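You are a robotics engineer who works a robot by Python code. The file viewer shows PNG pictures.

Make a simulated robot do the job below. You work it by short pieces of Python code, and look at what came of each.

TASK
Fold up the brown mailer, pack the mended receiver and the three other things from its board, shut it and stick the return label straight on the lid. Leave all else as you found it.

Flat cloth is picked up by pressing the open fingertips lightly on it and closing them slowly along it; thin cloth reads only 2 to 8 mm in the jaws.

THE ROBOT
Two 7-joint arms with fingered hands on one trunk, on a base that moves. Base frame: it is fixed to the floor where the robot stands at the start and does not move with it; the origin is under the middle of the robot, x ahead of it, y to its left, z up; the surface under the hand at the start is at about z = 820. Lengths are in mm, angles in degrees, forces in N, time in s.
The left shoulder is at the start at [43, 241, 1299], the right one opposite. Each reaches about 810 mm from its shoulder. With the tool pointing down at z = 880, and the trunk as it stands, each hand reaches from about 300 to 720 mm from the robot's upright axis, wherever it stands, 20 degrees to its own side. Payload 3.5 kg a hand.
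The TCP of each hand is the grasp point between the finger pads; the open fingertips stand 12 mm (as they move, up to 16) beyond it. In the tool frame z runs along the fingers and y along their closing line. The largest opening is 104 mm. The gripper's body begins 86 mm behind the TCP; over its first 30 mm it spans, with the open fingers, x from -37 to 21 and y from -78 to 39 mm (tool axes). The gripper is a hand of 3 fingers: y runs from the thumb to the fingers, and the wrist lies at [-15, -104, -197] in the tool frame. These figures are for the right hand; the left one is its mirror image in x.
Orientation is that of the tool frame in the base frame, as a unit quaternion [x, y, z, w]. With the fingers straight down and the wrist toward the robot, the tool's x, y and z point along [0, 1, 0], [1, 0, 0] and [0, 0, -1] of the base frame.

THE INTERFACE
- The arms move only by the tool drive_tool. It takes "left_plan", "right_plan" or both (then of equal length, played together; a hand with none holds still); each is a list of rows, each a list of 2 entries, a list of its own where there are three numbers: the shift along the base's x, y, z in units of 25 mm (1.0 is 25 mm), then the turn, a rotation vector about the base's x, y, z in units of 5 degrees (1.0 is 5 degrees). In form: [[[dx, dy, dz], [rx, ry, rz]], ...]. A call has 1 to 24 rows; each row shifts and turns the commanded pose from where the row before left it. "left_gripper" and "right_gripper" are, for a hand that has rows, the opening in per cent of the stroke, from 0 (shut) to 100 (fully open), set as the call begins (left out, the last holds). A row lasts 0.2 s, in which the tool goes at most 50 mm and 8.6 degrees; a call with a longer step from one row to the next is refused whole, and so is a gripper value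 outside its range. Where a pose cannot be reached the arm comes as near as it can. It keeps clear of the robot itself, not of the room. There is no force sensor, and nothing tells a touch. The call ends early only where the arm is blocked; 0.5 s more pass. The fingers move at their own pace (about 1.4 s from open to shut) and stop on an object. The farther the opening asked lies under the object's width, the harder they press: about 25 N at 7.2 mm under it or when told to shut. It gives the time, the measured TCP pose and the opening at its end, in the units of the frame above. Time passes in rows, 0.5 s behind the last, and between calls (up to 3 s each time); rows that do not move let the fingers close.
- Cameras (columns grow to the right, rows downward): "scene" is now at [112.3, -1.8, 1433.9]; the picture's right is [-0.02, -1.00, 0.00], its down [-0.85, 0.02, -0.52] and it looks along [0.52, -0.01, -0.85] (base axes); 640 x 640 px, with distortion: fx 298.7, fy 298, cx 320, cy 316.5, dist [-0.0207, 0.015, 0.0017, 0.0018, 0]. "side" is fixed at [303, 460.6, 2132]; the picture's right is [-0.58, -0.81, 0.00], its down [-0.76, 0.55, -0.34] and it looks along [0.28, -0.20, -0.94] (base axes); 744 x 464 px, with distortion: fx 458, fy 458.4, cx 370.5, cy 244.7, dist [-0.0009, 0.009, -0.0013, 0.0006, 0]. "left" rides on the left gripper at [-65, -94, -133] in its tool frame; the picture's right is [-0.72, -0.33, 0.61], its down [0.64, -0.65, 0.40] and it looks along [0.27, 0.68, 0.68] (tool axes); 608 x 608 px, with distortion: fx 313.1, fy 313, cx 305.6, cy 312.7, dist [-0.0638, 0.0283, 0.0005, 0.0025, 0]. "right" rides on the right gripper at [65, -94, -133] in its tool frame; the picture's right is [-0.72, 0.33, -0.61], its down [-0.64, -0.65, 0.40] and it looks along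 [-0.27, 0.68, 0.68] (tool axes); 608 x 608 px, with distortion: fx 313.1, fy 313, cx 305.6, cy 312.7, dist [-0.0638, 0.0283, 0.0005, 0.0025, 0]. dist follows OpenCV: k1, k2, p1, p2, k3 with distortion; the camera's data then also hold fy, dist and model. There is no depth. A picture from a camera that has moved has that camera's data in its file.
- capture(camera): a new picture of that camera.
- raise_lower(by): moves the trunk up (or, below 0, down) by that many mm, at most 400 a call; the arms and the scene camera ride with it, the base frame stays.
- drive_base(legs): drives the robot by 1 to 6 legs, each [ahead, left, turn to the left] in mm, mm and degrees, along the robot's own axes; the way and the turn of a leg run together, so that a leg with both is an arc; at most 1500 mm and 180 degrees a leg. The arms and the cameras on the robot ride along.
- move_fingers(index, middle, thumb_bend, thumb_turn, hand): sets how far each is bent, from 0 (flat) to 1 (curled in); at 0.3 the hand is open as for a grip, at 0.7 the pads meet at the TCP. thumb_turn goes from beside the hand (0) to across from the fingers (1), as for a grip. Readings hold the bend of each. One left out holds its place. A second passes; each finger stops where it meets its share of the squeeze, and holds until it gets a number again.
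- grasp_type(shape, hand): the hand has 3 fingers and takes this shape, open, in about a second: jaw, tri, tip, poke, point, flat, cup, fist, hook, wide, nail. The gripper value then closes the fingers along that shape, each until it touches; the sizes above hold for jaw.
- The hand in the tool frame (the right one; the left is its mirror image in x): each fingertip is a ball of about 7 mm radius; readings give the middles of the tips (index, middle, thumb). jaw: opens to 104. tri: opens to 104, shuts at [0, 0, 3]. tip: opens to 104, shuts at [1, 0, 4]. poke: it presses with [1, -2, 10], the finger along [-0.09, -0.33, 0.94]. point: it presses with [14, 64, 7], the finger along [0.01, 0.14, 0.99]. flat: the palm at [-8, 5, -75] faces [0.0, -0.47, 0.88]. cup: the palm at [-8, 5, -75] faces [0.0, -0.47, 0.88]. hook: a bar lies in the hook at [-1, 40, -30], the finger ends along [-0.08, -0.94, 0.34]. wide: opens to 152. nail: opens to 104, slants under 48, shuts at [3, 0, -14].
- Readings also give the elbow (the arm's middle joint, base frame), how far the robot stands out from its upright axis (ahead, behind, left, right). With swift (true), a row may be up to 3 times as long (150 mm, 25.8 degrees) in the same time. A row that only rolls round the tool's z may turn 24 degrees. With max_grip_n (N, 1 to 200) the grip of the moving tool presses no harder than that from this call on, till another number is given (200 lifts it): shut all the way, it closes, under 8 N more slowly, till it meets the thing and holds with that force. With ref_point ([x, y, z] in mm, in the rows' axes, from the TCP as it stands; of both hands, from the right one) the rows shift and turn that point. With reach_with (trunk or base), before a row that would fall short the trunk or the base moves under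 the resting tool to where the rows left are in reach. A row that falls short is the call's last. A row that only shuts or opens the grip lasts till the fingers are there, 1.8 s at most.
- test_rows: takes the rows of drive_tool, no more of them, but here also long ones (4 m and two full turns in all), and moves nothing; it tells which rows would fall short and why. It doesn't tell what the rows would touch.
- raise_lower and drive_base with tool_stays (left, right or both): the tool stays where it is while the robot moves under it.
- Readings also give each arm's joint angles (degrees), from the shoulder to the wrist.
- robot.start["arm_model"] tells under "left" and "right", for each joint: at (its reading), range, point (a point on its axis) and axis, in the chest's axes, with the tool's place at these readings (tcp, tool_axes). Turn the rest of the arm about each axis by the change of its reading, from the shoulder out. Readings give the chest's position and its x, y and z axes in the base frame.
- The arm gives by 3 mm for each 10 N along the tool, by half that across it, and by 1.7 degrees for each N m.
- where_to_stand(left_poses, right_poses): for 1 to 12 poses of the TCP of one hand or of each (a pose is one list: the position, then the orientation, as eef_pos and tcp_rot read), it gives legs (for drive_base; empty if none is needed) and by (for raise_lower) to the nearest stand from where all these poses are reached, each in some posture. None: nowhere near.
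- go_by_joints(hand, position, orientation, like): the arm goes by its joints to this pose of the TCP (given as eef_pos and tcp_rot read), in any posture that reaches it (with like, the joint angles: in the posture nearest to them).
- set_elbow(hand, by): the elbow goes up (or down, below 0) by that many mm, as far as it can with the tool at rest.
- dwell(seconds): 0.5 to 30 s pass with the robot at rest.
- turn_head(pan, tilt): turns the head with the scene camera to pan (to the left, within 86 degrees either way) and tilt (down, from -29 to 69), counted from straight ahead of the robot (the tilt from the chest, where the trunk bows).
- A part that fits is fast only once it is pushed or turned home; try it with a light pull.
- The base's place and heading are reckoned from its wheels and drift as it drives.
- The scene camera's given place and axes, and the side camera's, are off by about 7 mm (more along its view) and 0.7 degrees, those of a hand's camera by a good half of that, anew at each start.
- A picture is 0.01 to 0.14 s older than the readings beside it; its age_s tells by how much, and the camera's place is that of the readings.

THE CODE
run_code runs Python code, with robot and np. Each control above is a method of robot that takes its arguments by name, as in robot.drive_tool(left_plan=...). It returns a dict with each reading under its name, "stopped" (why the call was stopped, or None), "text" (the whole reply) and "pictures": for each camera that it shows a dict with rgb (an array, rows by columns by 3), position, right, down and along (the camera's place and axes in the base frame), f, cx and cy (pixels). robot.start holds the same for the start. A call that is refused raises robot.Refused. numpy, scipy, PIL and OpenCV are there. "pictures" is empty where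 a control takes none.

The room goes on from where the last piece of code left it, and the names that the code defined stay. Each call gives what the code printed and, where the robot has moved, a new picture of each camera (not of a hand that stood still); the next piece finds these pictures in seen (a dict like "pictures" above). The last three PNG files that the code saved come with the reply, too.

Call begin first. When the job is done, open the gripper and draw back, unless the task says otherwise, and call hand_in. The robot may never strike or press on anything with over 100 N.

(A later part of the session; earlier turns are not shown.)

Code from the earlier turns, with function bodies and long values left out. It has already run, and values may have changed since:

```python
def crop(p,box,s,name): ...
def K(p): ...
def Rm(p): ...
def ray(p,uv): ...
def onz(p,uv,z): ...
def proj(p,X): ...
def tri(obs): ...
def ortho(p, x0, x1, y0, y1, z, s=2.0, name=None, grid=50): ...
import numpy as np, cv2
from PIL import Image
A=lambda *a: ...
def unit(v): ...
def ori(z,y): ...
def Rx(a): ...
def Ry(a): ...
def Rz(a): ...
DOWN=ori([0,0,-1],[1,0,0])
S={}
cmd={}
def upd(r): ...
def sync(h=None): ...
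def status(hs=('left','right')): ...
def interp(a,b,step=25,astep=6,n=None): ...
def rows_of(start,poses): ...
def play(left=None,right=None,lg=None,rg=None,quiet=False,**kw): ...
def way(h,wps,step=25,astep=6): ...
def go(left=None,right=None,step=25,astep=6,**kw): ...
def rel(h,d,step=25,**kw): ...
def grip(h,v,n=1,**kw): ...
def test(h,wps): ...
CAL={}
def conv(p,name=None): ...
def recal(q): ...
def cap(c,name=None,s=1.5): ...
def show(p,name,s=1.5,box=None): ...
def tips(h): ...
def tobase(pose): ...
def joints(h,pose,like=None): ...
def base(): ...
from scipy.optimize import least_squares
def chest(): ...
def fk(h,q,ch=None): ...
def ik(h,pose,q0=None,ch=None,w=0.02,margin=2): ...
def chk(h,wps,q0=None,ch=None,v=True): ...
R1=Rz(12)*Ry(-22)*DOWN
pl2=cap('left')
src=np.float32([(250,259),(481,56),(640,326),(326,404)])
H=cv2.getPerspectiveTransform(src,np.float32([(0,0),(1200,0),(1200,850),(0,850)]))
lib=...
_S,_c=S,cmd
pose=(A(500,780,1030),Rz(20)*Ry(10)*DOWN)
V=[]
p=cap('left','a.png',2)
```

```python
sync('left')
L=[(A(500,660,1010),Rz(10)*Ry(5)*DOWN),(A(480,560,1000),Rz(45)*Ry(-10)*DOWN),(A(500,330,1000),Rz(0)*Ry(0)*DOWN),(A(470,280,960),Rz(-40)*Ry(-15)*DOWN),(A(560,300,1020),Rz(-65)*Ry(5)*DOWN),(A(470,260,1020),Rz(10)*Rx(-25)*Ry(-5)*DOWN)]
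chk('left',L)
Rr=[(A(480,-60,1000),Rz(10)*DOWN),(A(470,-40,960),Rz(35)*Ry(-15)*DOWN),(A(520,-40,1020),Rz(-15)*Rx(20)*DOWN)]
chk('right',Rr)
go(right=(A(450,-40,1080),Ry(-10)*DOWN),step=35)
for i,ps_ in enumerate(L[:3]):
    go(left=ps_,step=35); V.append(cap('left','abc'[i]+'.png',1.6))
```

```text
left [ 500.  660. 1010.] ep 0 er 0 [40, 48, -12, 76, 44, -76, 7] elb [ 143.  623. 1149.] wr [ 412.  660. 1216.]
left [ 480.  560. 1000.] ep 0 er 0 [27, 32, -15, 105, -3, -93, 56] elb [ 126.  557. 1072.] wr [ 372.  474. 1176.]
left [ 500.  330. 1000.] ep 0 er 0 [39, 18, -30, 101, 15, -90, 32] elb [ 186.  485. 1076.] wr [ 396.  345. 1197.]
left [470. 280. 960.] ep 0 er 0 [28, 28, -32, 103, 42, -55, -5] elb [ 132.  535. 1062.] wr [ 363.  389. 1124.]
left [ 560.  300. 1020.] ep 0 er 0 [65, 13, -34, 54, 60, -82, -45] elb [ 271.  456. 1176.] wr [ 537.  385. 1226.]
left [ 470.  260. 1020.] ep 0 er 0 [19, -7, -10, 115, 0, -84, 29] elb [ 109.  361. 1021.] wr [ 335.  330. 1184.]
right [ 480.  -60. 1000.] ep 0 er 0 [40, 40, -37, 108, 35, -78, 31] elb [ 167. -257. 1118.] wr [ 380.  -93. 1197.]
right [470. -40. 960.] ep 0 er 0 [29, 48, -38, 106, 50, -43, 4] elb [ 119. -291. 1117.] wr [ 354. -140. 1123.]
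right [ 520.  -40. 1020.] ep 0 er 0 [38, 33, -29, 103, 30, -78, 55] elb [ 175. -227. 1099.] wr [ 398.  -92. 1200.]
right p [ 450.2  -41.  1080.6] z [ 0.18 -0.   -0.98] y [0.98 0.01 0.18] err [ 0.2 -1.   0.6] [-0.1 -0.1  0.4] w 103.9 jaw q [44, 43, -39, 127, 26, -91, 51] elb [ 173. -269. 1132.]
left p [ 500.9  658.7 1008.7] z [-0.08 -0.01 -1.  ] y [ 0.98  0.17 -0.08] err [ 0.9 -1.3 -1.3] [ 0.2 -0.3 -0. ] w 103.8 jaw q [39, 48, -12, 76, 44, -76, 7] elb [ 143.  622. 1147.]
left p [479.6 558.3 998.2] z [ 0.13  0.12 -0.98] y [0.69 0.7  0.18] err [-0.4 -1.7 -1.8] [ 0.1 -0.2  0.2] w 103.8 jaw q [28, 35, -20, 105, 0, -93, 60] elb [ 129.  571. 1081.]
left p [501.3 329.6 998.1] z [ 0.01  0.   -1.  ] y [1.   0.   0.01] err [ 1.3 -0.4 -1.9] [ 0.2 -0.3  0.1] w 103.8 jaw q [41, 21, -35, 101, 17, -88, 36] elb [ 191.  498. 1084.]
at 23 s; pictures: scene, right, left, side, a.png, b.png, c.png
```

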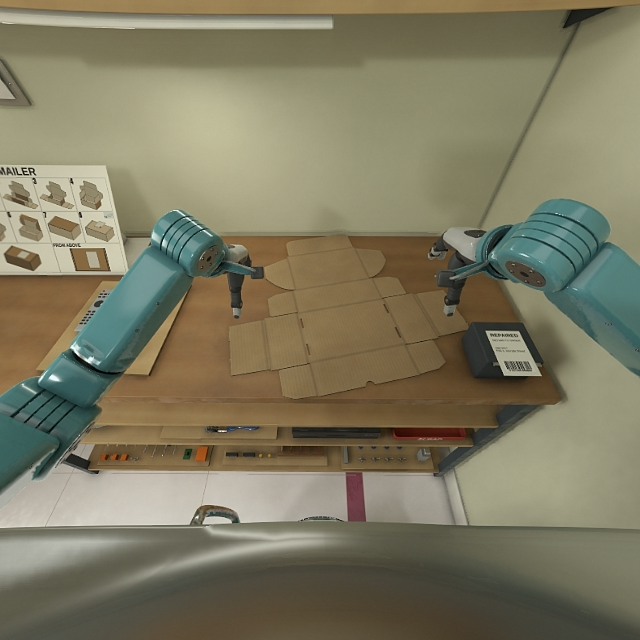

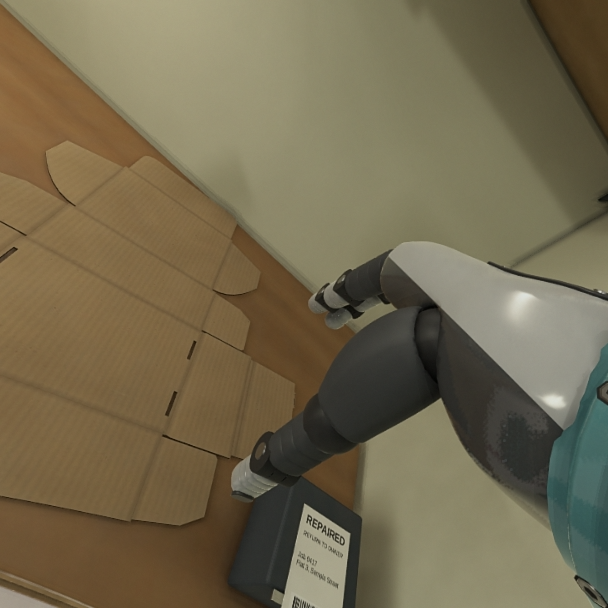

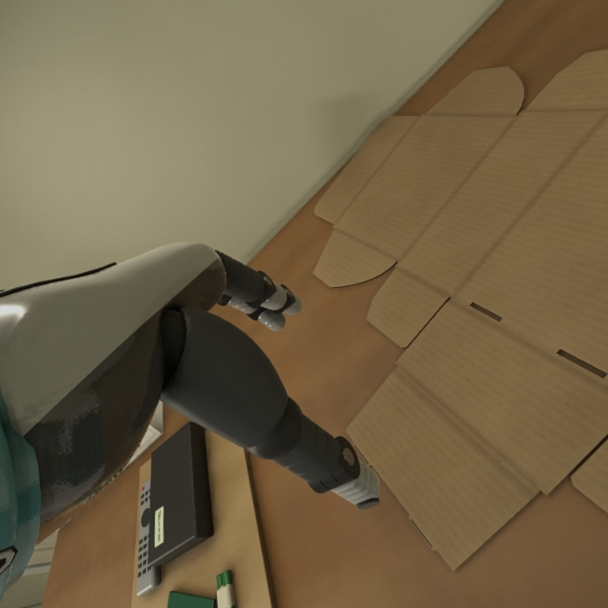

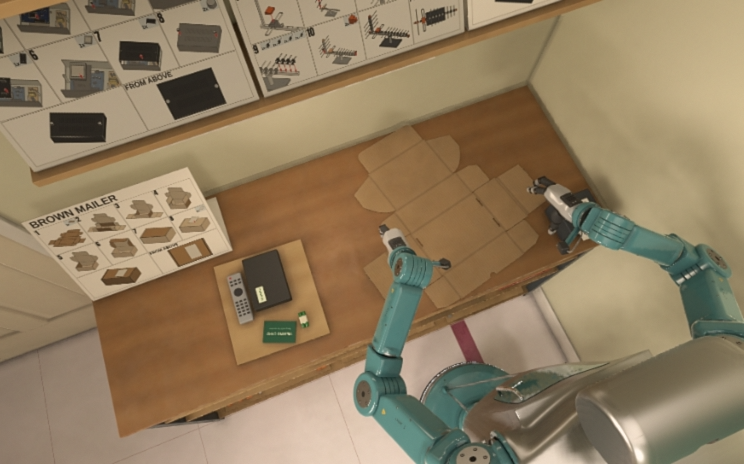

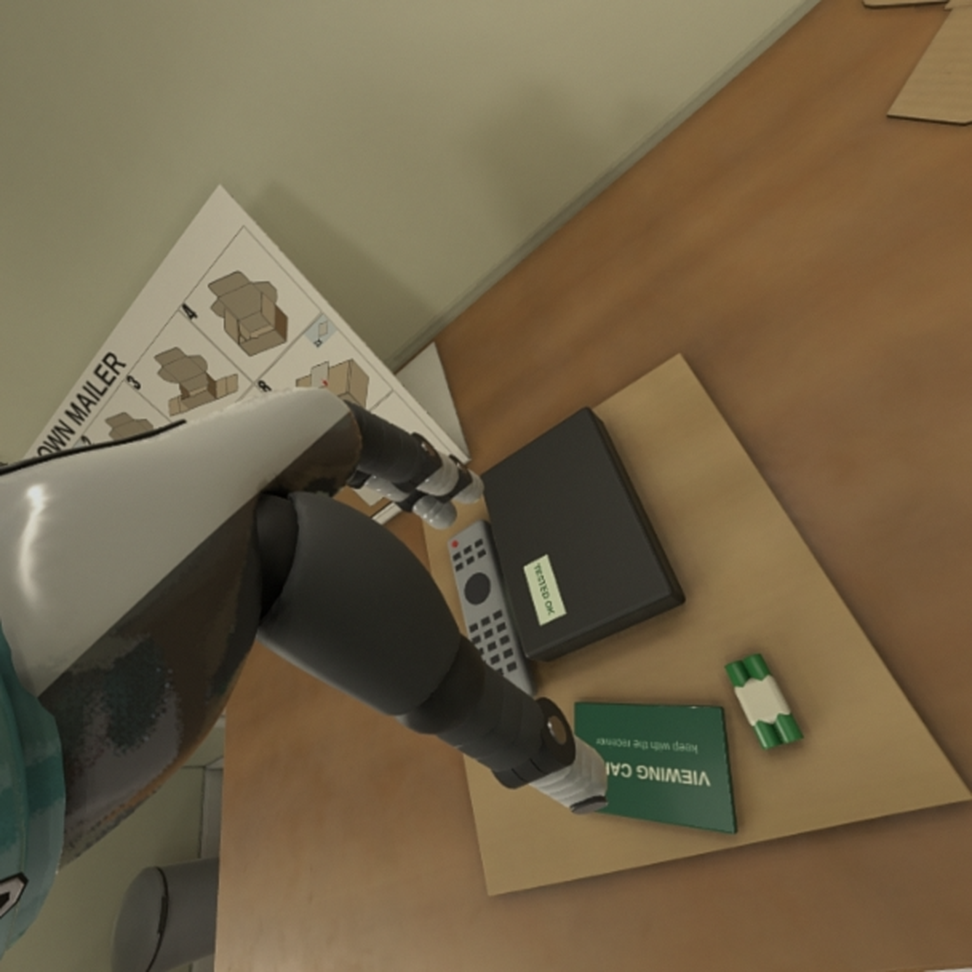

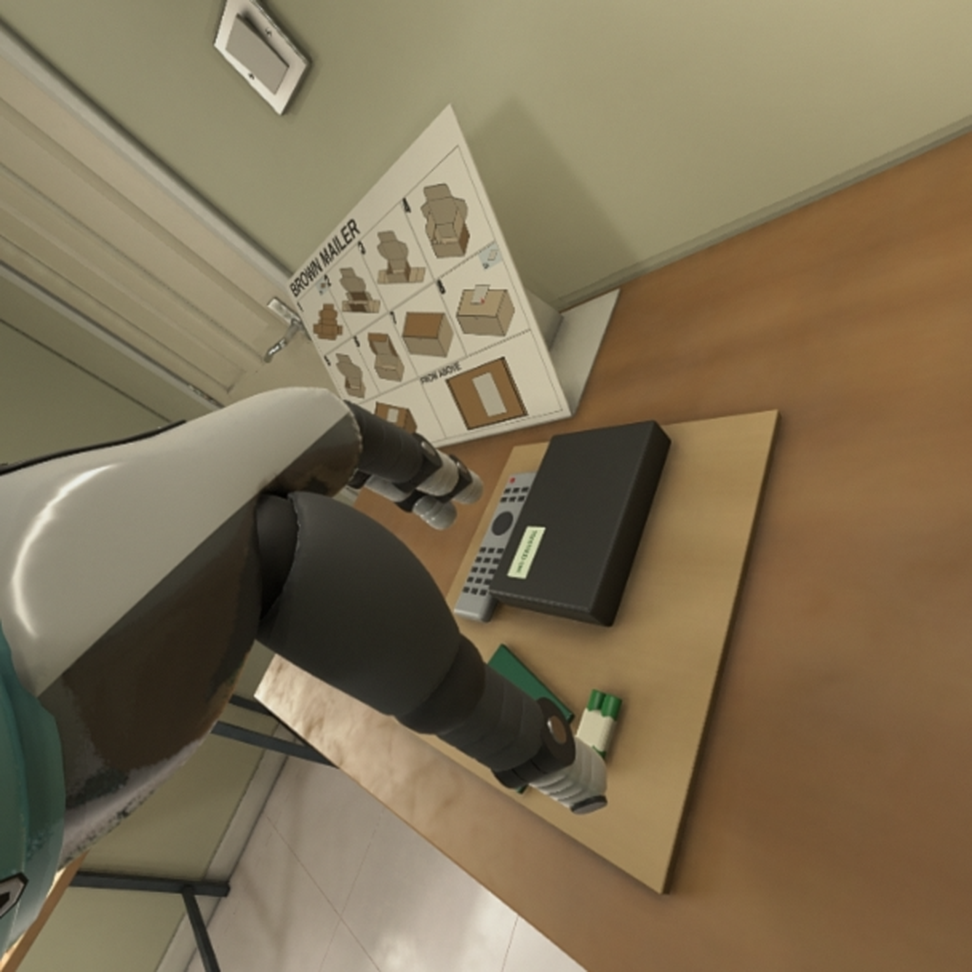

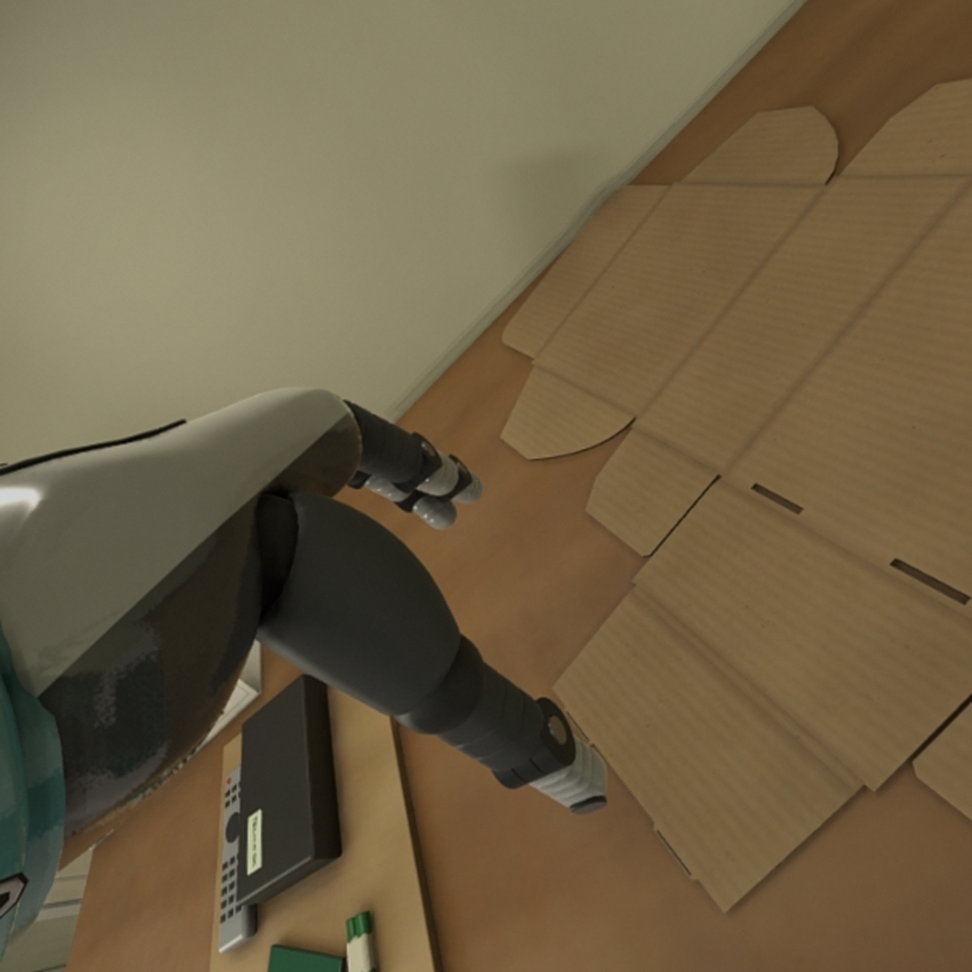

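```python
for i,ps_ in enumerate(L[3:]):
    go(left=ps_,step=35); V.append(cap('left'))
go(left=(A(450,420,1050),Ry(-10)*DOWN),step=35); V.append(cap('left'))
Rr=[(A(470,-40,1040),Rz(10)*DOWN),(A(480,0,970),Rz(35)*Ry(-15)*DOWN),(A(540,20,1020),Rz(65)*Ry(5)*DOWN),(A(500,20,1020),Rz(-15)*Rx(20)*DOWN),(A(480,130,1000),Rz(0)*Ry(-5)*DOWN)]
c=chk('right',Rr)
for i,ps_ in enumerate(Rr):
    if i==2: continue
    go(right=ps_,step=35); V.append(cap('right'))
go(right=(A(450,-20,1080),Ry(-10)*DOWN),step=35)
V.append(cap('scene')); V.append(cap('side'))
im=np.vstack([np.hstack([V[i]['rgb'] for i in (4,5,6,7)]),np.hstack([V[i]['rgb'] for i in (8,9,10,11)])])
show(im,'a.png',0.75)
```

```text
left p [470.2 279.1 958.8] z [ 0.2  -0.17 -0.96] y [ 0.74 -0.62  0.26] err [ 0.2 -0.9 -1.2] [-0.1 -0.3  0. ] w 103.8 jaw q [32, 33, -39, 104, 42, -51, 1] elb [ 141.  555. 1081.]
left p [ 563.6  297.9 1019.1] z [-0.04  0.08 -1.  ] y [ 0.42 -0.9  -0.09] err [ 3.6 -2.1 -0.9] [ 0.1  0.  -0.2] w 103.8 jaw q [69, 16, -48, 52, 71, -76, -44] elb [ 275.  470. 1194.]
left p [ 471.3  259.2 1018.6] z [ 0.16 -0.4  -0.9 ] y [0.97 0.21 0.08] err [ 1.3 -0.8 -1.4] [ 0.  -0.2 -0.1] w 103.8 jaw q [33, 24, -38, 114, 16, -78, 65] elb [ 158.  512. 1065.]
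left p [ 453.1  417.5 1047. ] z [ 0.18  0.   -0.98] y [0.98 0.   0.18] err [ 3.1 -2.5 -3. ] [ 0.  -0.2  0. ] w 103.8 jaw q [34, 48, -33, 124, 27, -80, 46] elb [ 130.  619. 1132.]
right [ 470.  -40. 1040.] ep 0 er 0 [46, 41, -40, 113, 38, -85, 37] elb [ 187. -259. 1136.] wr [ 370.  -73. 1237.]
right [480.   0. 970.] ep 0 er 0 [35, 44, -44, 106, 44, -46, 11] elb [ 146. -274. 1114.] wr [ 364. -100. 1133.]
right [ 540.   20. 1020.] ep 0 er 0 [64, 23, -46, 66, 70, -78, -36] elb [ 265. -175. 1175.] wr [ 517.  -65. 1226.]
right [ 500.   20. 1020.] ep 0 er 0 [31, 13, -19, 108, 13, -89, 46] elb [ 167. -134. 1048.] wr [ 378.  -32. 1200.]
right [ 480.  130. 1000.] ep 0 er 0 [38, 3, -41, 100, -3, -92, 42] elb [ 194.  -72. 1061.] wr [ 359.  115. 1187.]
right p [ 470.4  -41.6 1040.2] z [-0.01  0.   -1.  ] y [ 0.99  0.17 -0.  ] err [ 0.4 -1.6  0.2] [ 0.2  0.3 -0.1] w 103.9 jaw q [46, 41, -40, 113, 39, -84, 37] elb [ 188. -260. 1137.]
right p [481.5   0.3 968.7] z [ 0.22  0.15 -0.96] y [0.79 0.55 0.26] err [ 1.5  0.3 -1.3] [ 0.2 -0.2 -0. ] w 103.9 jaw q [35, 44, -44, 106, 44, -46, 11] elb [ 144. -272. 1111.]
right p [ 499.9   20.2 1019.7] z [ 0.09  0.33 -0.94] y [ 0.97 -0.26  0.  ] err [-0.1  0.2 -0.3] [ 0.  -0.1  0.2] w 103.9 jaw q [38, 26, -33, 108, 22, -84, 62] elb [ 181. -195. 1083.]
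right p [ 478.7  130.1 1002.1] z [ 0.09  0.   -1.  ] y [ 1.   -0.    0.09] err [-1.3  0.1  2.1] [ 0.2 -0.2 -0.2] w 103.9 jaw q [47, 11, -54, 100, 8, -92, 56] elb [ 223. -111. 1091.]
right p [ 449.9  -18.9 1081.7] z [ 0.18 -0.   -0.98] y [0.98 0.   0.18] err [-0.1  1.1  1.7] [-0.1 -0.2  0. ] w 103.9 jaw q [43, 37, -38, 126, 22, -95, 50] elb [ 186. -240. 1119.]
at 40 s; pictures: scene, right, left, side, a.png
```

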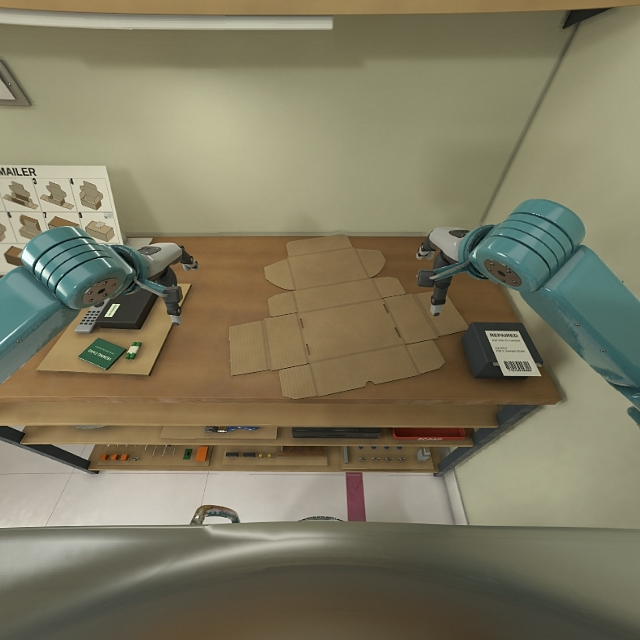

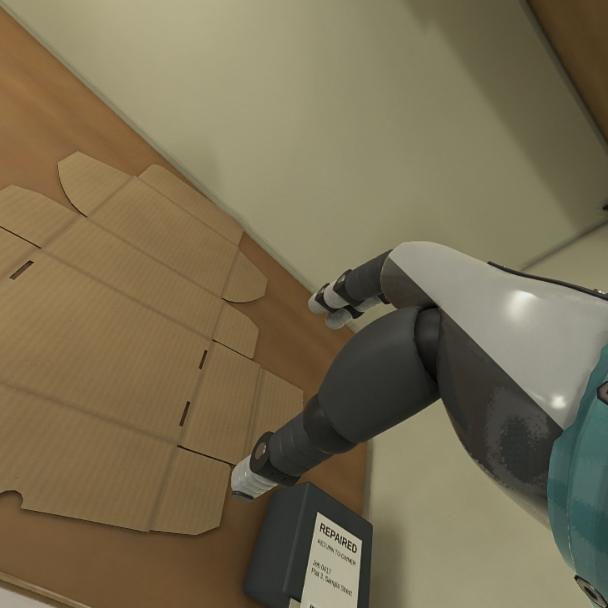

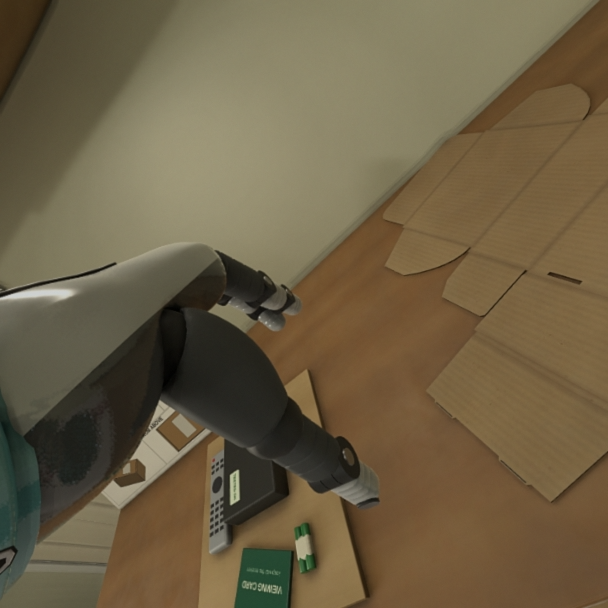

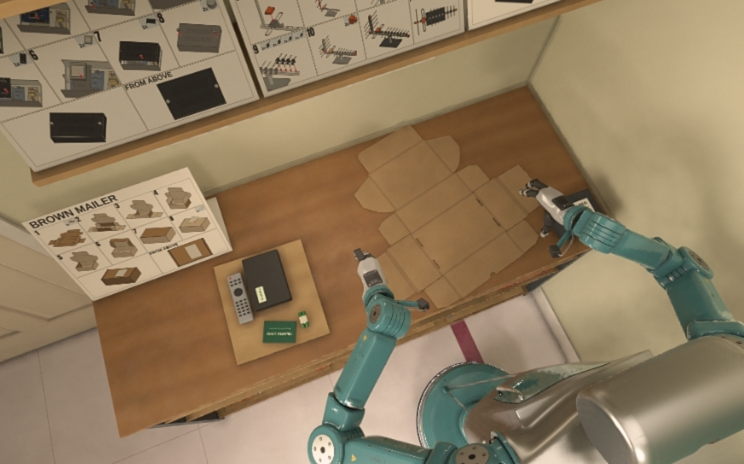

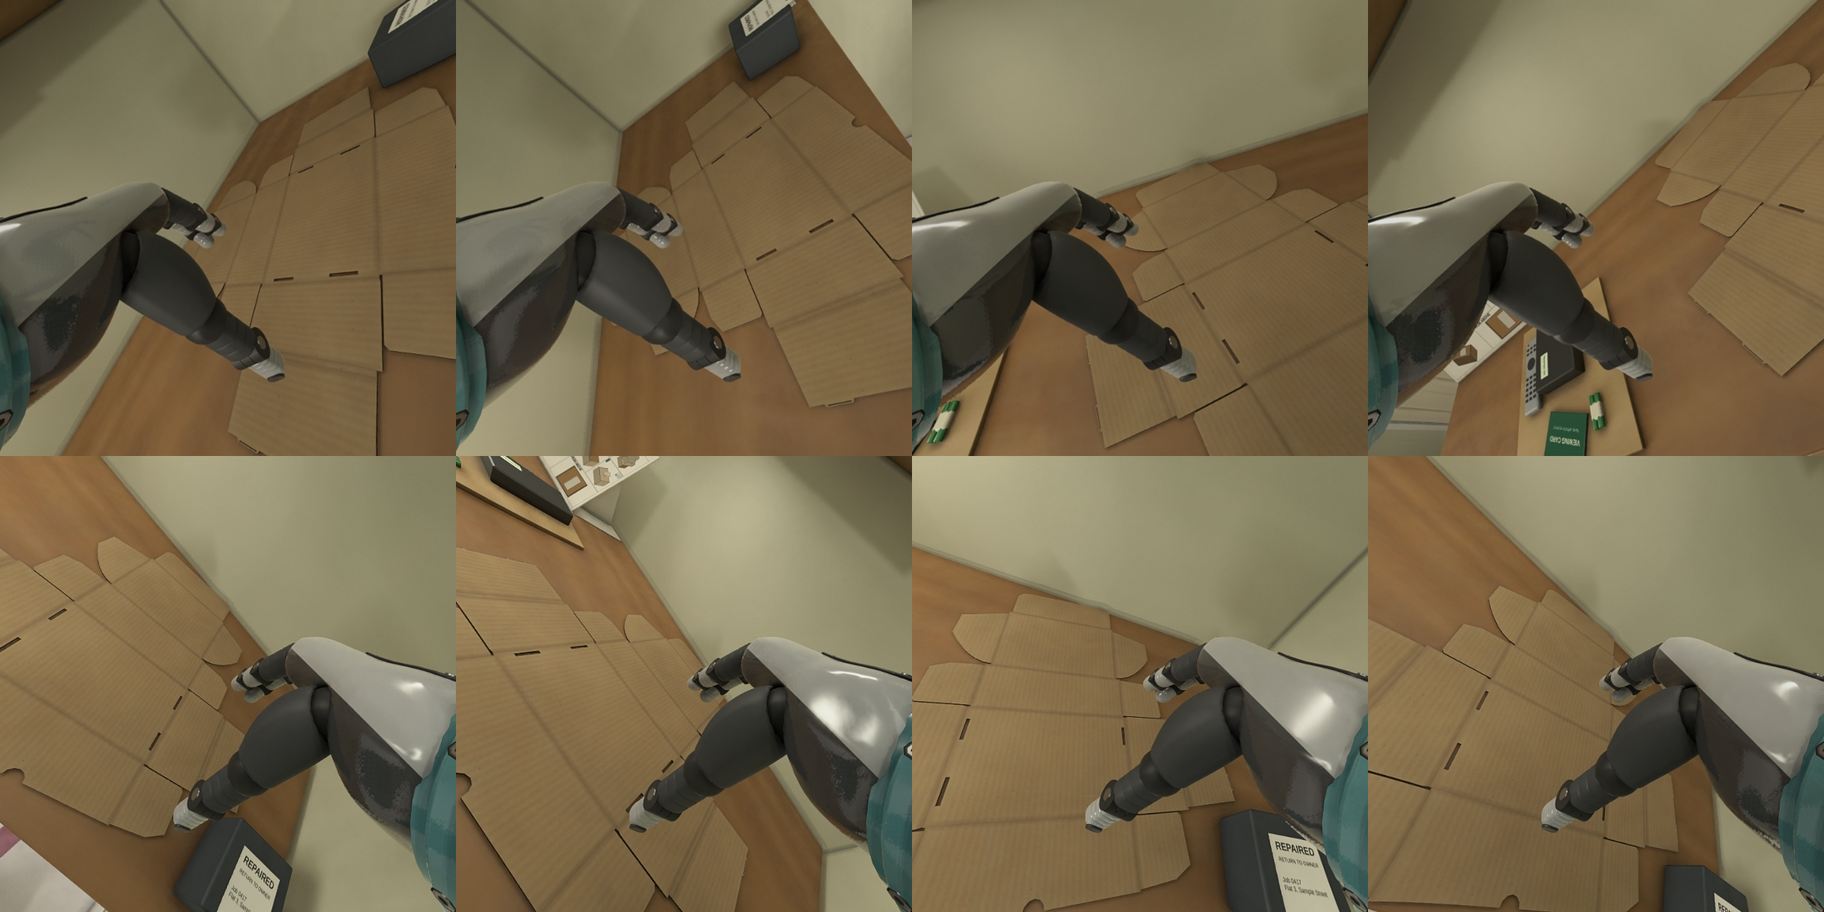

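```python
from scipy import ndimage as ndi
def slots_in(p,z=822,box=(380,780,-120,320),s=3):
    im=ortho(p,*box,z,s,None,0).astype(np.float32); g=im.mean(2)
    med=cv2.medianBlur(g.astype(np.uint8),41).astype(np.float32)
    d=(med-g)/np.maximum(med,1)
    m=(d>0.2)&(med>75)
    lab,n=ndi.label(m); out=[]
    for i in range(1,n+1):
        rr,cc=np.nonzero(lab==i)
        if len(rr)<300: continue
        pts=np.c_[box[1]-(rr+.5)/s,box[3]-(cc+.5)/s]
        c=pts.mean(0); w,v=np.linalg.eigh(np.cov(pts.T)); l=np.sqrt(12*w)
        if 26<l[1]<40 and 2<l[0]<9: out.append((c,l,v[:,1]))
    return out
for i,p in enumerate(V):
    print(i,p['name'],[(c.round(1).tolist(),l.round(1).tolist()) for c,l,v in slots_in(p)])
```

```text
0 left []
1 left []
2 left []
3 left [([556.7, 217.3], [4.6, 33.4]), ([476.0, 198.1], [4.7, 31.5]), ([413.9, 301.2], [2.1, 38.8])]
4 left [([557.6, 218.3], [4.6, 33.0]), ([476.5, 198.8], [4.6, 33.5])]
5 left [([557.7, 218.8], [4.6, 33.2]), ([530.9, -27.2], [4.7, 33.4]), ([476.4, 199.3], [4.7, 33.4])]
6 left [([687.7, 288.2], [3.2, 39.6]), ([609.0, -8.1], [4.7, 34.0]), ([555.7, 218.6], [4.4, 33.2]), ([474.6, 199.3], [4.5, 33.3]), ([413.7, 301.6], [2.7, 38.4])]
7 left [([555.3, 221.0], [4.7, 32.9])]
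8 right [([613.7, -8.5], [4.7, 33.1]), ([559.9, 217.4], [4.8, 33.4]), ([532.3, -27.8], [4.8, 33.3])]
9 right [([614.1, -7.9], [4.8, 33.8]), ([561.3, 219.4], [4.6, 33.9]), ([532.6, -26.6], [4.2, 35.3]), ([479.5, 199.5], [4.8, 33.5])]
10 right [([613.9, -10.0], [4.7, 33.3]), ([560.3, 215.8], [4.7, 33.2]), ([479.2, 196.7], [4.7, 33.0])]
11 right [([560.0, 216.0], [4.5, 33.5]), ([478.5, 196.9], [4.6, 33.3])]
12 scene [([641.5, -12.6], [4.2, 35.0]), ([586.0, 220.0], [3.3, 35.1]), ([557.4, -32.7], [4.0, 35.2]), ([502.4, 199.9], [3.2, 36.7]), ([410.2, 19.8], [2.8, 27.0])]
13 side []
at 40 s; pictures: none, as the robot has not moved
```

```python
SL={'s_lb':(558,218),'s_lf':(477,198),'s_rb':(612,-8),'s_rf':(531,-27)}
OBS=[]
for i,p in enumerate(V[:13]):
    for c,l,v in slots_in(p):
        for k,q in SL.items():
            if np.linalg.norm(c-A(q)-(A(27,-2) if p['name']=='scene' else 0))<9: OBS.append((i,k,proj(p,[c[0],c[1],822])[0],1.0))
def refine(p,uv,w=3):
    g=cv2.cvtColor(np.ascontiguousarray(p['rgb']),cv2.COLOR_RGB2GRAY).astype(np.float32)
    c=cv2.cornerSubPix(g,np.float32([[uv]]),(w,w),(-1,-1),(3,40,1e-3))[0,0]
    return c if np.linalg.norm(c-uv)<2 else A(uv)
man=[(0,'bFL',(681,514),2),(0,'bFR',(1137,308),2),(0,'bNL',(777,999),2),(1,'bFR',(681,353),1.6),(1,'bNL',(489,894),1.6),(2,'bFL',(513,446),1.6),(2,'bFR',(778,410),1.6),(2,'bNR',(664,891),1.6),
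(12,'bFR',(190.5,284),1),(12,'bNR',(148.5,375.5),1),(12,'bNL',(37,370.5),1),(13,'bFL',(213.8,267),1),(13,'bFR',(301,239.8),1),(13,'bNR',(329.7,333),1),(13,'bNL',(238,364.7),1),
(1,'cTR',(220,185),1.6),(2,'cTR',(450,105),1.6),(0,'cBR',(757,438),2),(2,'cBR',(571,415),1.6),(12,'cTR',(106.5,165.5),1),(12,'cBR',(129.5,275.5),1),(13,'cTR',(187.7,167),1),(13,'cBR',(232,250.7),1),
(7,'bFR',(308,369),1),(7,'bNR',(366,597),1)]
for i,k,uv,s in man: OBS.append((i,k,refine(V[i],A(uv)/s-0.5),0.4))
for k,uv in {'s_lb':(419.5,241),'s_lf':(442,277),'s_rb':(477.5,198),'s_rf':(500,232)}.items(): pass
crop(V[13],(400,180,540,300),7,'a.png')
names=sorted(set(o[1] for o in OBS)); cams=['left','right','scene','side']
X0={k:tri([(V[o[0]],o[2]) for o in OBS if o[1]==k])[0] for k in names}
def solve():
    def f(x):
        for j,c in enumerate(cams): CAL[c]=x[6*j:6*j+6]
        VV={i:recal(V[i]) for i in set(o[0] for o in OBS)}
        X=x[24:].reshape(-1,3); e=[]
        for i,k,uv,w in OBS: e+=list((proj(VV[i],X[names.index(k)])[0]-uv)*w/0.35)
        for j,c in enumerate(cams):
            sg=(3,0.3) if j<2 else (8,0.7)
            e+=list(x[6*j:6*j+3]/sg[0])+list(x[6*j+3:6*j+6]/sg[1])
        zs=[X[names.index(k)][2] for k in SL]; e+=list((np.array(zs)-np.mean(zs))/0.2)
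        return np.array(e)
    s=least_squares(f,np.r_[np.zeros(24),np.concatenate([X0[k] for k in names])],loss='soft_l1')
    e=f(s.x); return s,e
s,e=solve()
for c in cams: print(c,CAL[c].round(2))
for k,x in zip(names,s.x[24:].reshape(-1,3)): print(k,x.round(1))
print([(o[0],o[1],(e[2*j:2*j+2]*.35/o[3]).round(1).tolist()) for j,o in enumerate(OBS)])
```

```text
left [-0.    2.27  1.71  0.54  0.13 -0.04]
right [-0.3  -2.46 -3.   -0.5  -0.11 -0.09]
scene [ 0.36 17.76  1.87 -0.29  0.    0.17]
side [-2.38  5.33 -1.02 -0.76 -0.2  -0.07]
bFL [710.8 820.3 825.6]
bFR [698.2 551.1 826.6]
bNL [411.2 833.7 822.5]
bNR [401.3 566.5 821.4]
cBR [740.8 753.5 823.5]
cTR [ 890.9  755.1 1082.7]
s_lb [557.2 217.6 822.8]
s_lf [476.3 198.7 822.9]
s_rb [610.5  -8.9 822.8]
s_rf [529.1 -27.6 822.9]
[(3, 's_lb', [-0.8, 0.2]), (3, 's_lf', [0.0, 0.4]), (4, 's_lb', [-0.2, 0.3]), (4, 's_lf', [0.1, 0.1]), (5, 's_lb', [-0.2, -0.2]), (5, 's_rf', [0.2, 0.3]), (5, 's_lf', [-0.2, -0.1]), (6, 's_rb', [-0.1, -0.3]), (6, 's_lb', [0.2, -0.1]), (6, 's_lf', [0.2, -0.2]), (7, 's_lb', [1.1, -2.6]), (8, 's_rb', [0.3, 0.2]), (8, 's_lb', [0.3, -0.1]), (8, 's_rf', [0.1, 0.1]), (9, 's_rb', [-0.1, -0.3]), (9, 's_lb', [-0.3, 0.0]), (9, 's_rf', [0.0, 0.1]), (9, 's_lf', [-0.1, -0.1]), (10, 's_rb', [-0.1, 0.4]), (10, 's_lb', [-0.1, 0.4]), (10, 's_lf', [0.1, 0.2]), (11, 's_lb', [-0.3, -0.3]), (11, 's_lf', [0.2, -0.7]), (12, 's_rb', [0.1, 0.0]), (12, 's_lb', [0.2, 0.1]), (12, 's_rf', [-0.2, -0.1]), (12, 's_lf', [-0.0, 0.0]), (0, 'bFL', [-0.1, -0.4]), (0, 'bFR', [0.2, 0.5]), (0, 'bNL', [0.2, -0.4]), (1, 'bFR', [-0.4, 0.3]), (1, 'bNL', [-0.4, 0.3]), (2, 'bFL', [-0.1, 0.9]), (2, 'bFR', [0.3, -0.1]), (2, 'bNR', [-0.4, 0.2]), (12, 'bFR', [-0.2, -0.3]), (12, 'bNR', [-0.1, -0.2]), (12, 'bNL', [0.1, 0.4]), (13, 'bFL', [-0.1, -0.4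]), (13, 'bFR', [0.5, -0.2]), (13, 'bNR', [-0.4, 0.3]), (13, 'bNL', [0.2, 0.0]), (1, 'cTR', [-0.5, -1.0]), (2, 'cTR', [0.8, 1.0]), (0, 'cBR', [-0.1, -0.1]), (2, 'cBR', [0.1, 0.4]), (12, 'cTR', [-0.1, 0.1]), (12, 'cBR', [0.1, -0.6]), (13, 'cTR', [-0.2, 0.3]), (13, 'cBR', [0.0, 0.1]), (7, 'bFR', [-0.4, -0.7]), (7, 'bNR', [0.5, -0.4])]
at 40 s; pictures: a.png
```

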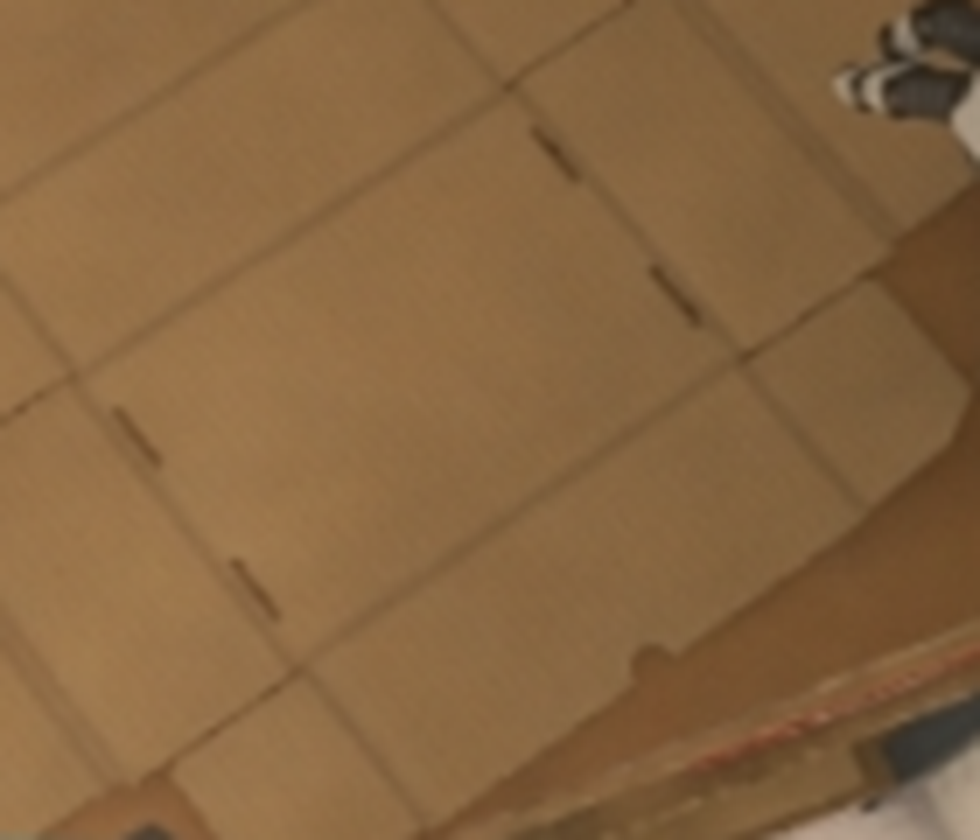

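```python
for k,uv in {'s_rb':(556,155),'s_rf':(676,296),'s_lb':(138,437),'s_lf':(256,589)}.items(): OBS.append((13,k,A(uv)/7+A(400,180)-.5,0.7))
s,e=solve()
for c in cams: print(c,CAL[c].round(2))
XX=dict(zip(names,s.x[24:].reshape(-1,3))); print({k:v.round(1).tolist() for k,v in XX.items()})
V=[recal(p) for p in V]
def inframe(p,c,ang):
    q=dict(p); R=Rz(-ang).as_matrix()
    q['position']=R@(A(p['position'])-A(c[0],c[1],0))
    for k in ('right','down','along'): q[k]=R@A(p[k])
    return q
bc=np.mean([XX[k] for k in SL],0); d=XX['s_lb']+XX['s_lf']-XX['s_rb']-XX['s_rf']; ba=np.degrees(np.arctan2(-d[0],d[1])); print(bc,ba)
ortho(inframe(V[5],bc,ba),-190,200,-20,330,822.8,3.2,'a.png',20)
ortho(inframe(V[10],bc,ba),60,430,-220,220,822.8,3,'b.png',20)
ortho(inframe(V[12],bc,ba),-200,440,-340,340,822.8,1.8,'c.png',50)
```

```text
left [ 0.02  2.35  1.63  0.55  0.13 -0.04]
right [-0.3  -2.5  -3.11 -0.5  -0.1  -0.1 ]
scene [ 0.33 18.06  1.81 -0.27  0.01  0.18]
side [-2.5   4.32 -3.55 -0.75 -0.16 -0.17]
{'bFL': [710.8, 820.3, 825.6], 'bFR': [698.3, 551.1, 826.7], 'bNL': [411.2, 833.5, 822.7], 'bNR': [401.3, 566.3, 821.7], 'cBR': [740.9, 753.5, 823.5], 'cTR': [891.9, 755.6, 1082.7], 's_lb': [557.2, 217.6, 822.8], 's_lf': [476.2, 198.7, 822.9], 's_rb': [610.5, -8.9, 822.9], 's_rf': [529.1, -27.6, 822.9]}
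[543.25205987  94.93931337 822.86627487] 13.203977217372195
at 40 s; pictures: a.png, b.png, c.png
```

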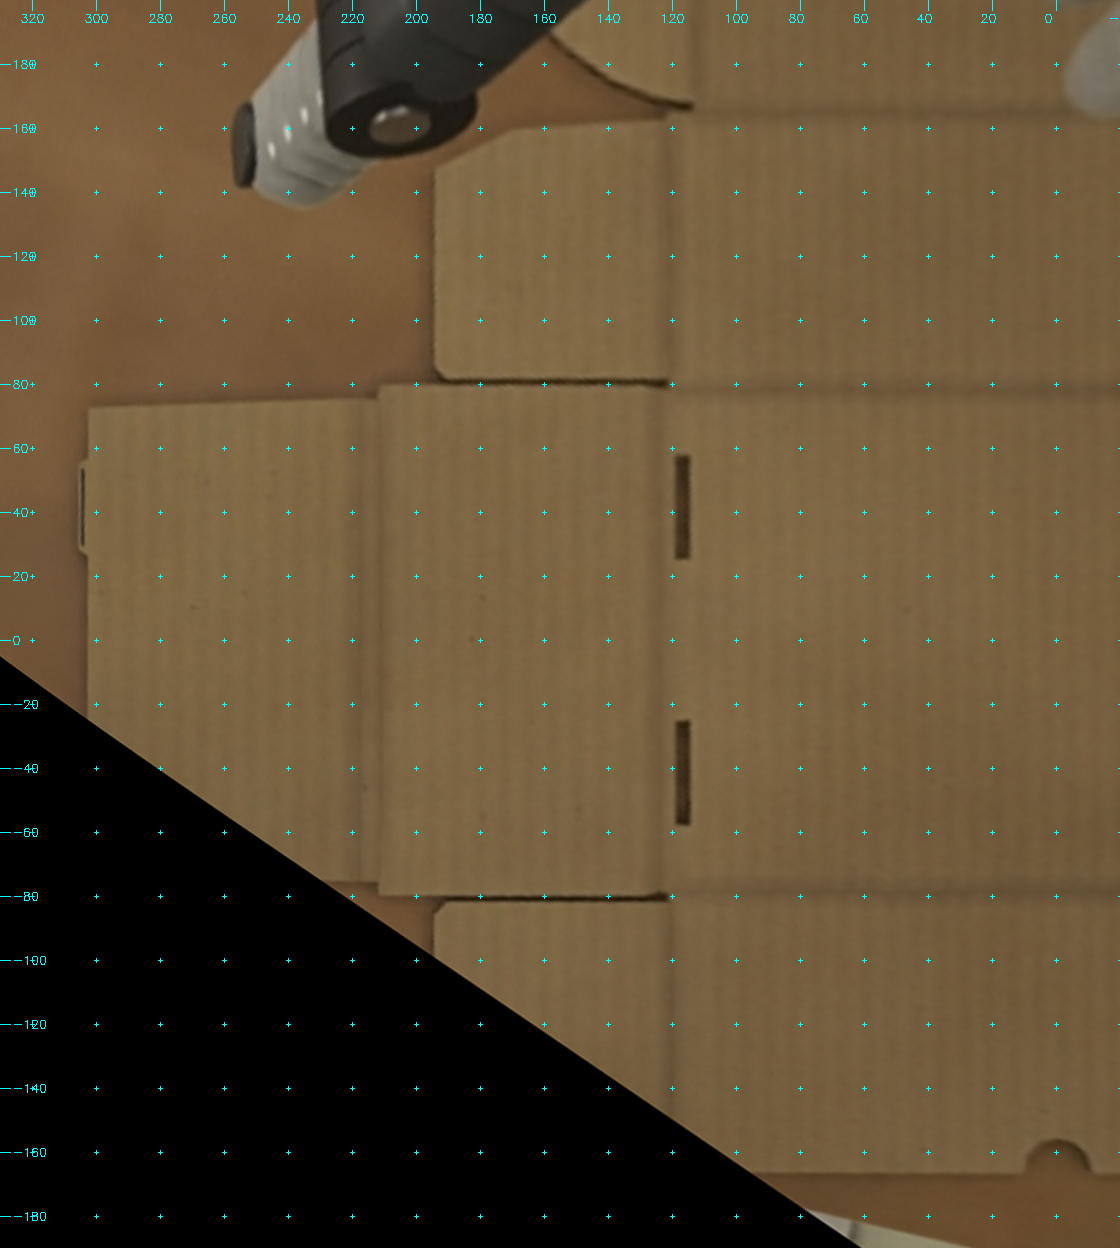

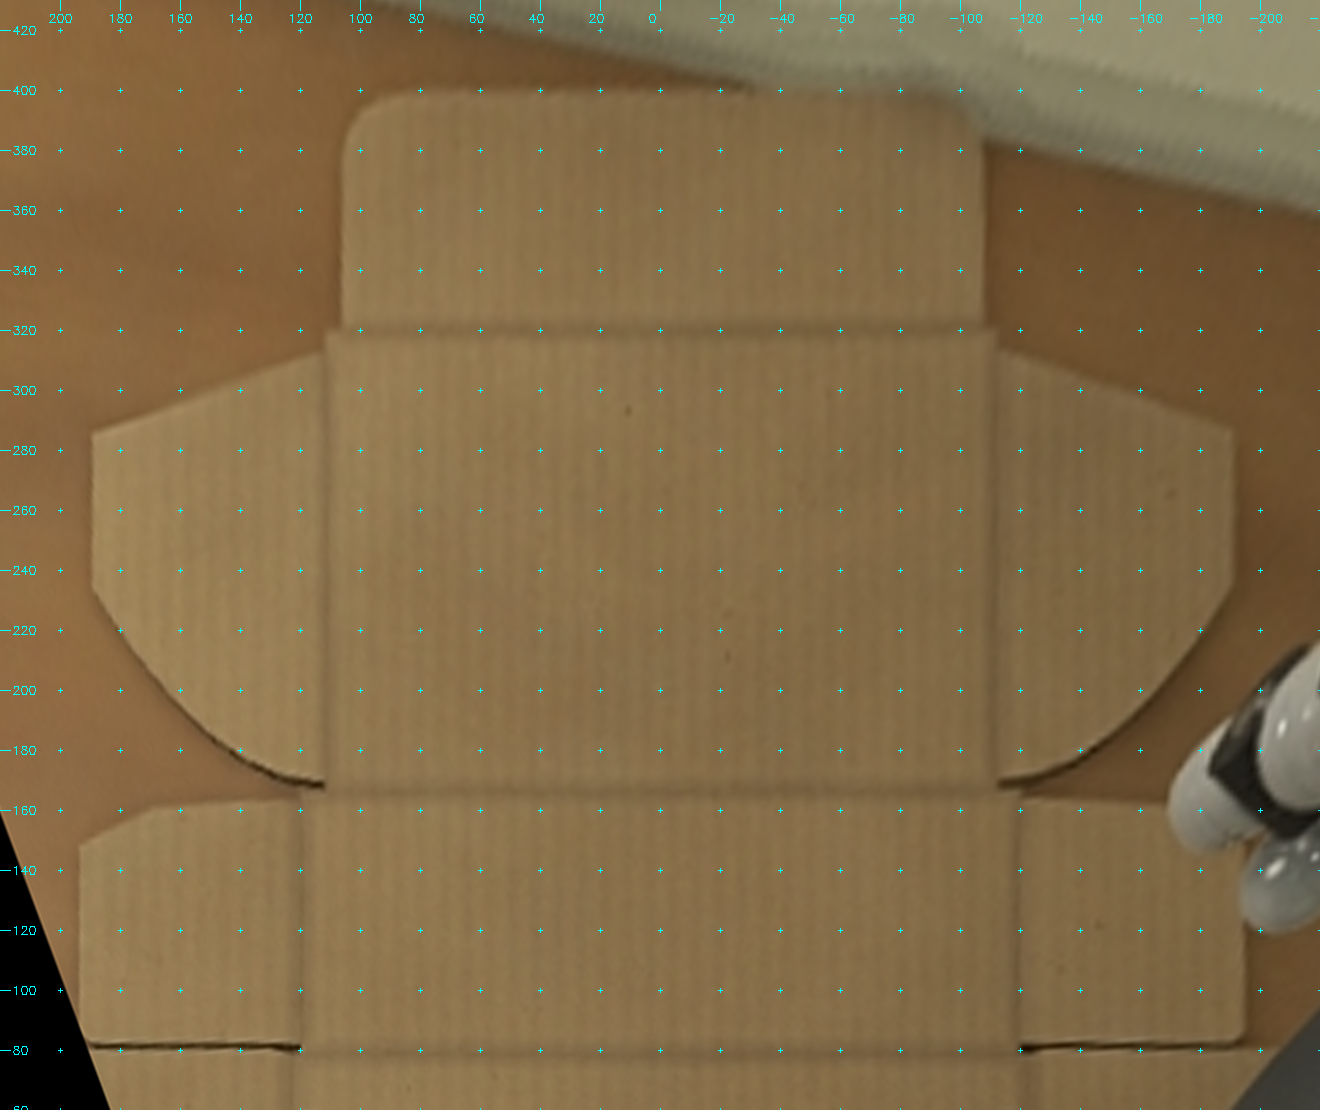

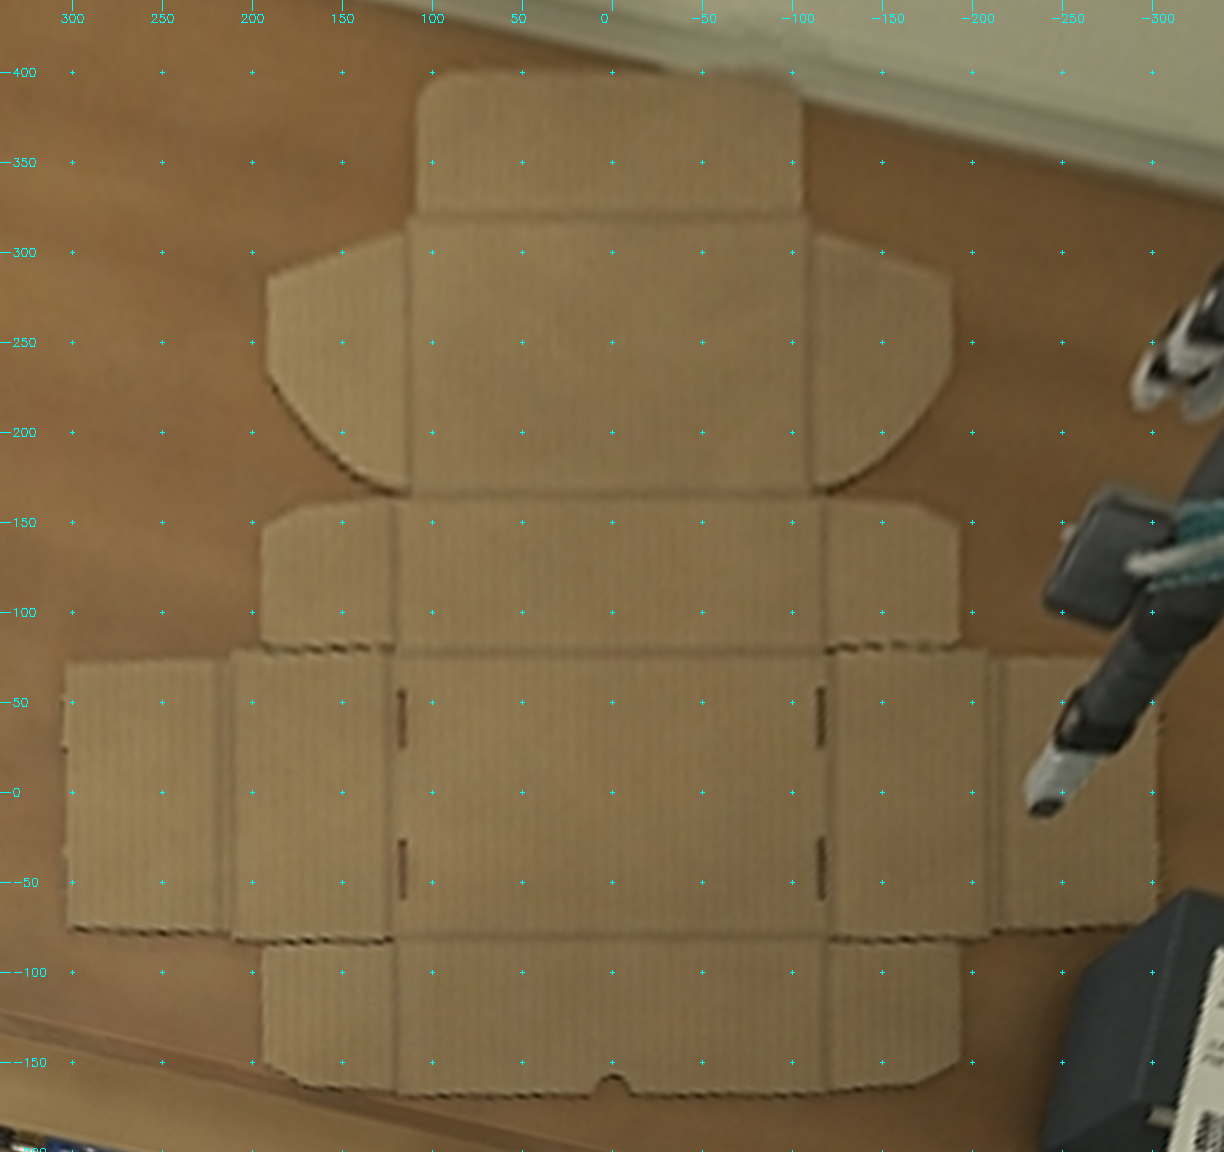

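```python
import pickle
pickle.dump(CAL,open('cal.pkl','wb'))
RL=Rz(-62)*Ry(-48)*DOWN
campos=A(490,310,1050)
poseL=(campos-RL.apply([-65,-94,-133]),RL); print(poseL[0], RL.apply(unit([-.29,.56,.78])))
chk('left',poseL); chk('right',(A(490,60,1000),DOWN))
print(test('left',poseL))
```

```text
[ 623.32229916  197.71076398 1030.86124295] [ 0.19141003 -0.97583025 -0.10543967]
left [ 623.  198. 1031.] ep 0 er 0 [69, 13, -79, 30, -6, 46, 70] elb [ 276.  447. 1179.] wr [ 535.  396. 1085.]
right [ 490.   60. 1000.] ep 0 er 0 [47, 20, -48, 102, 18, -91, 49] elb [ 220. -160. 1101.] wr [ 386.   45. 1197.]
every row is in reach
left fingertips at the last pose, as now bent (base frame): [[658.0, 0.0, 1071.0], [675.0, 2.0, 1072.0], [645.0, 78.0, 985.0]]
at 40 s; pictures: scene, side
```

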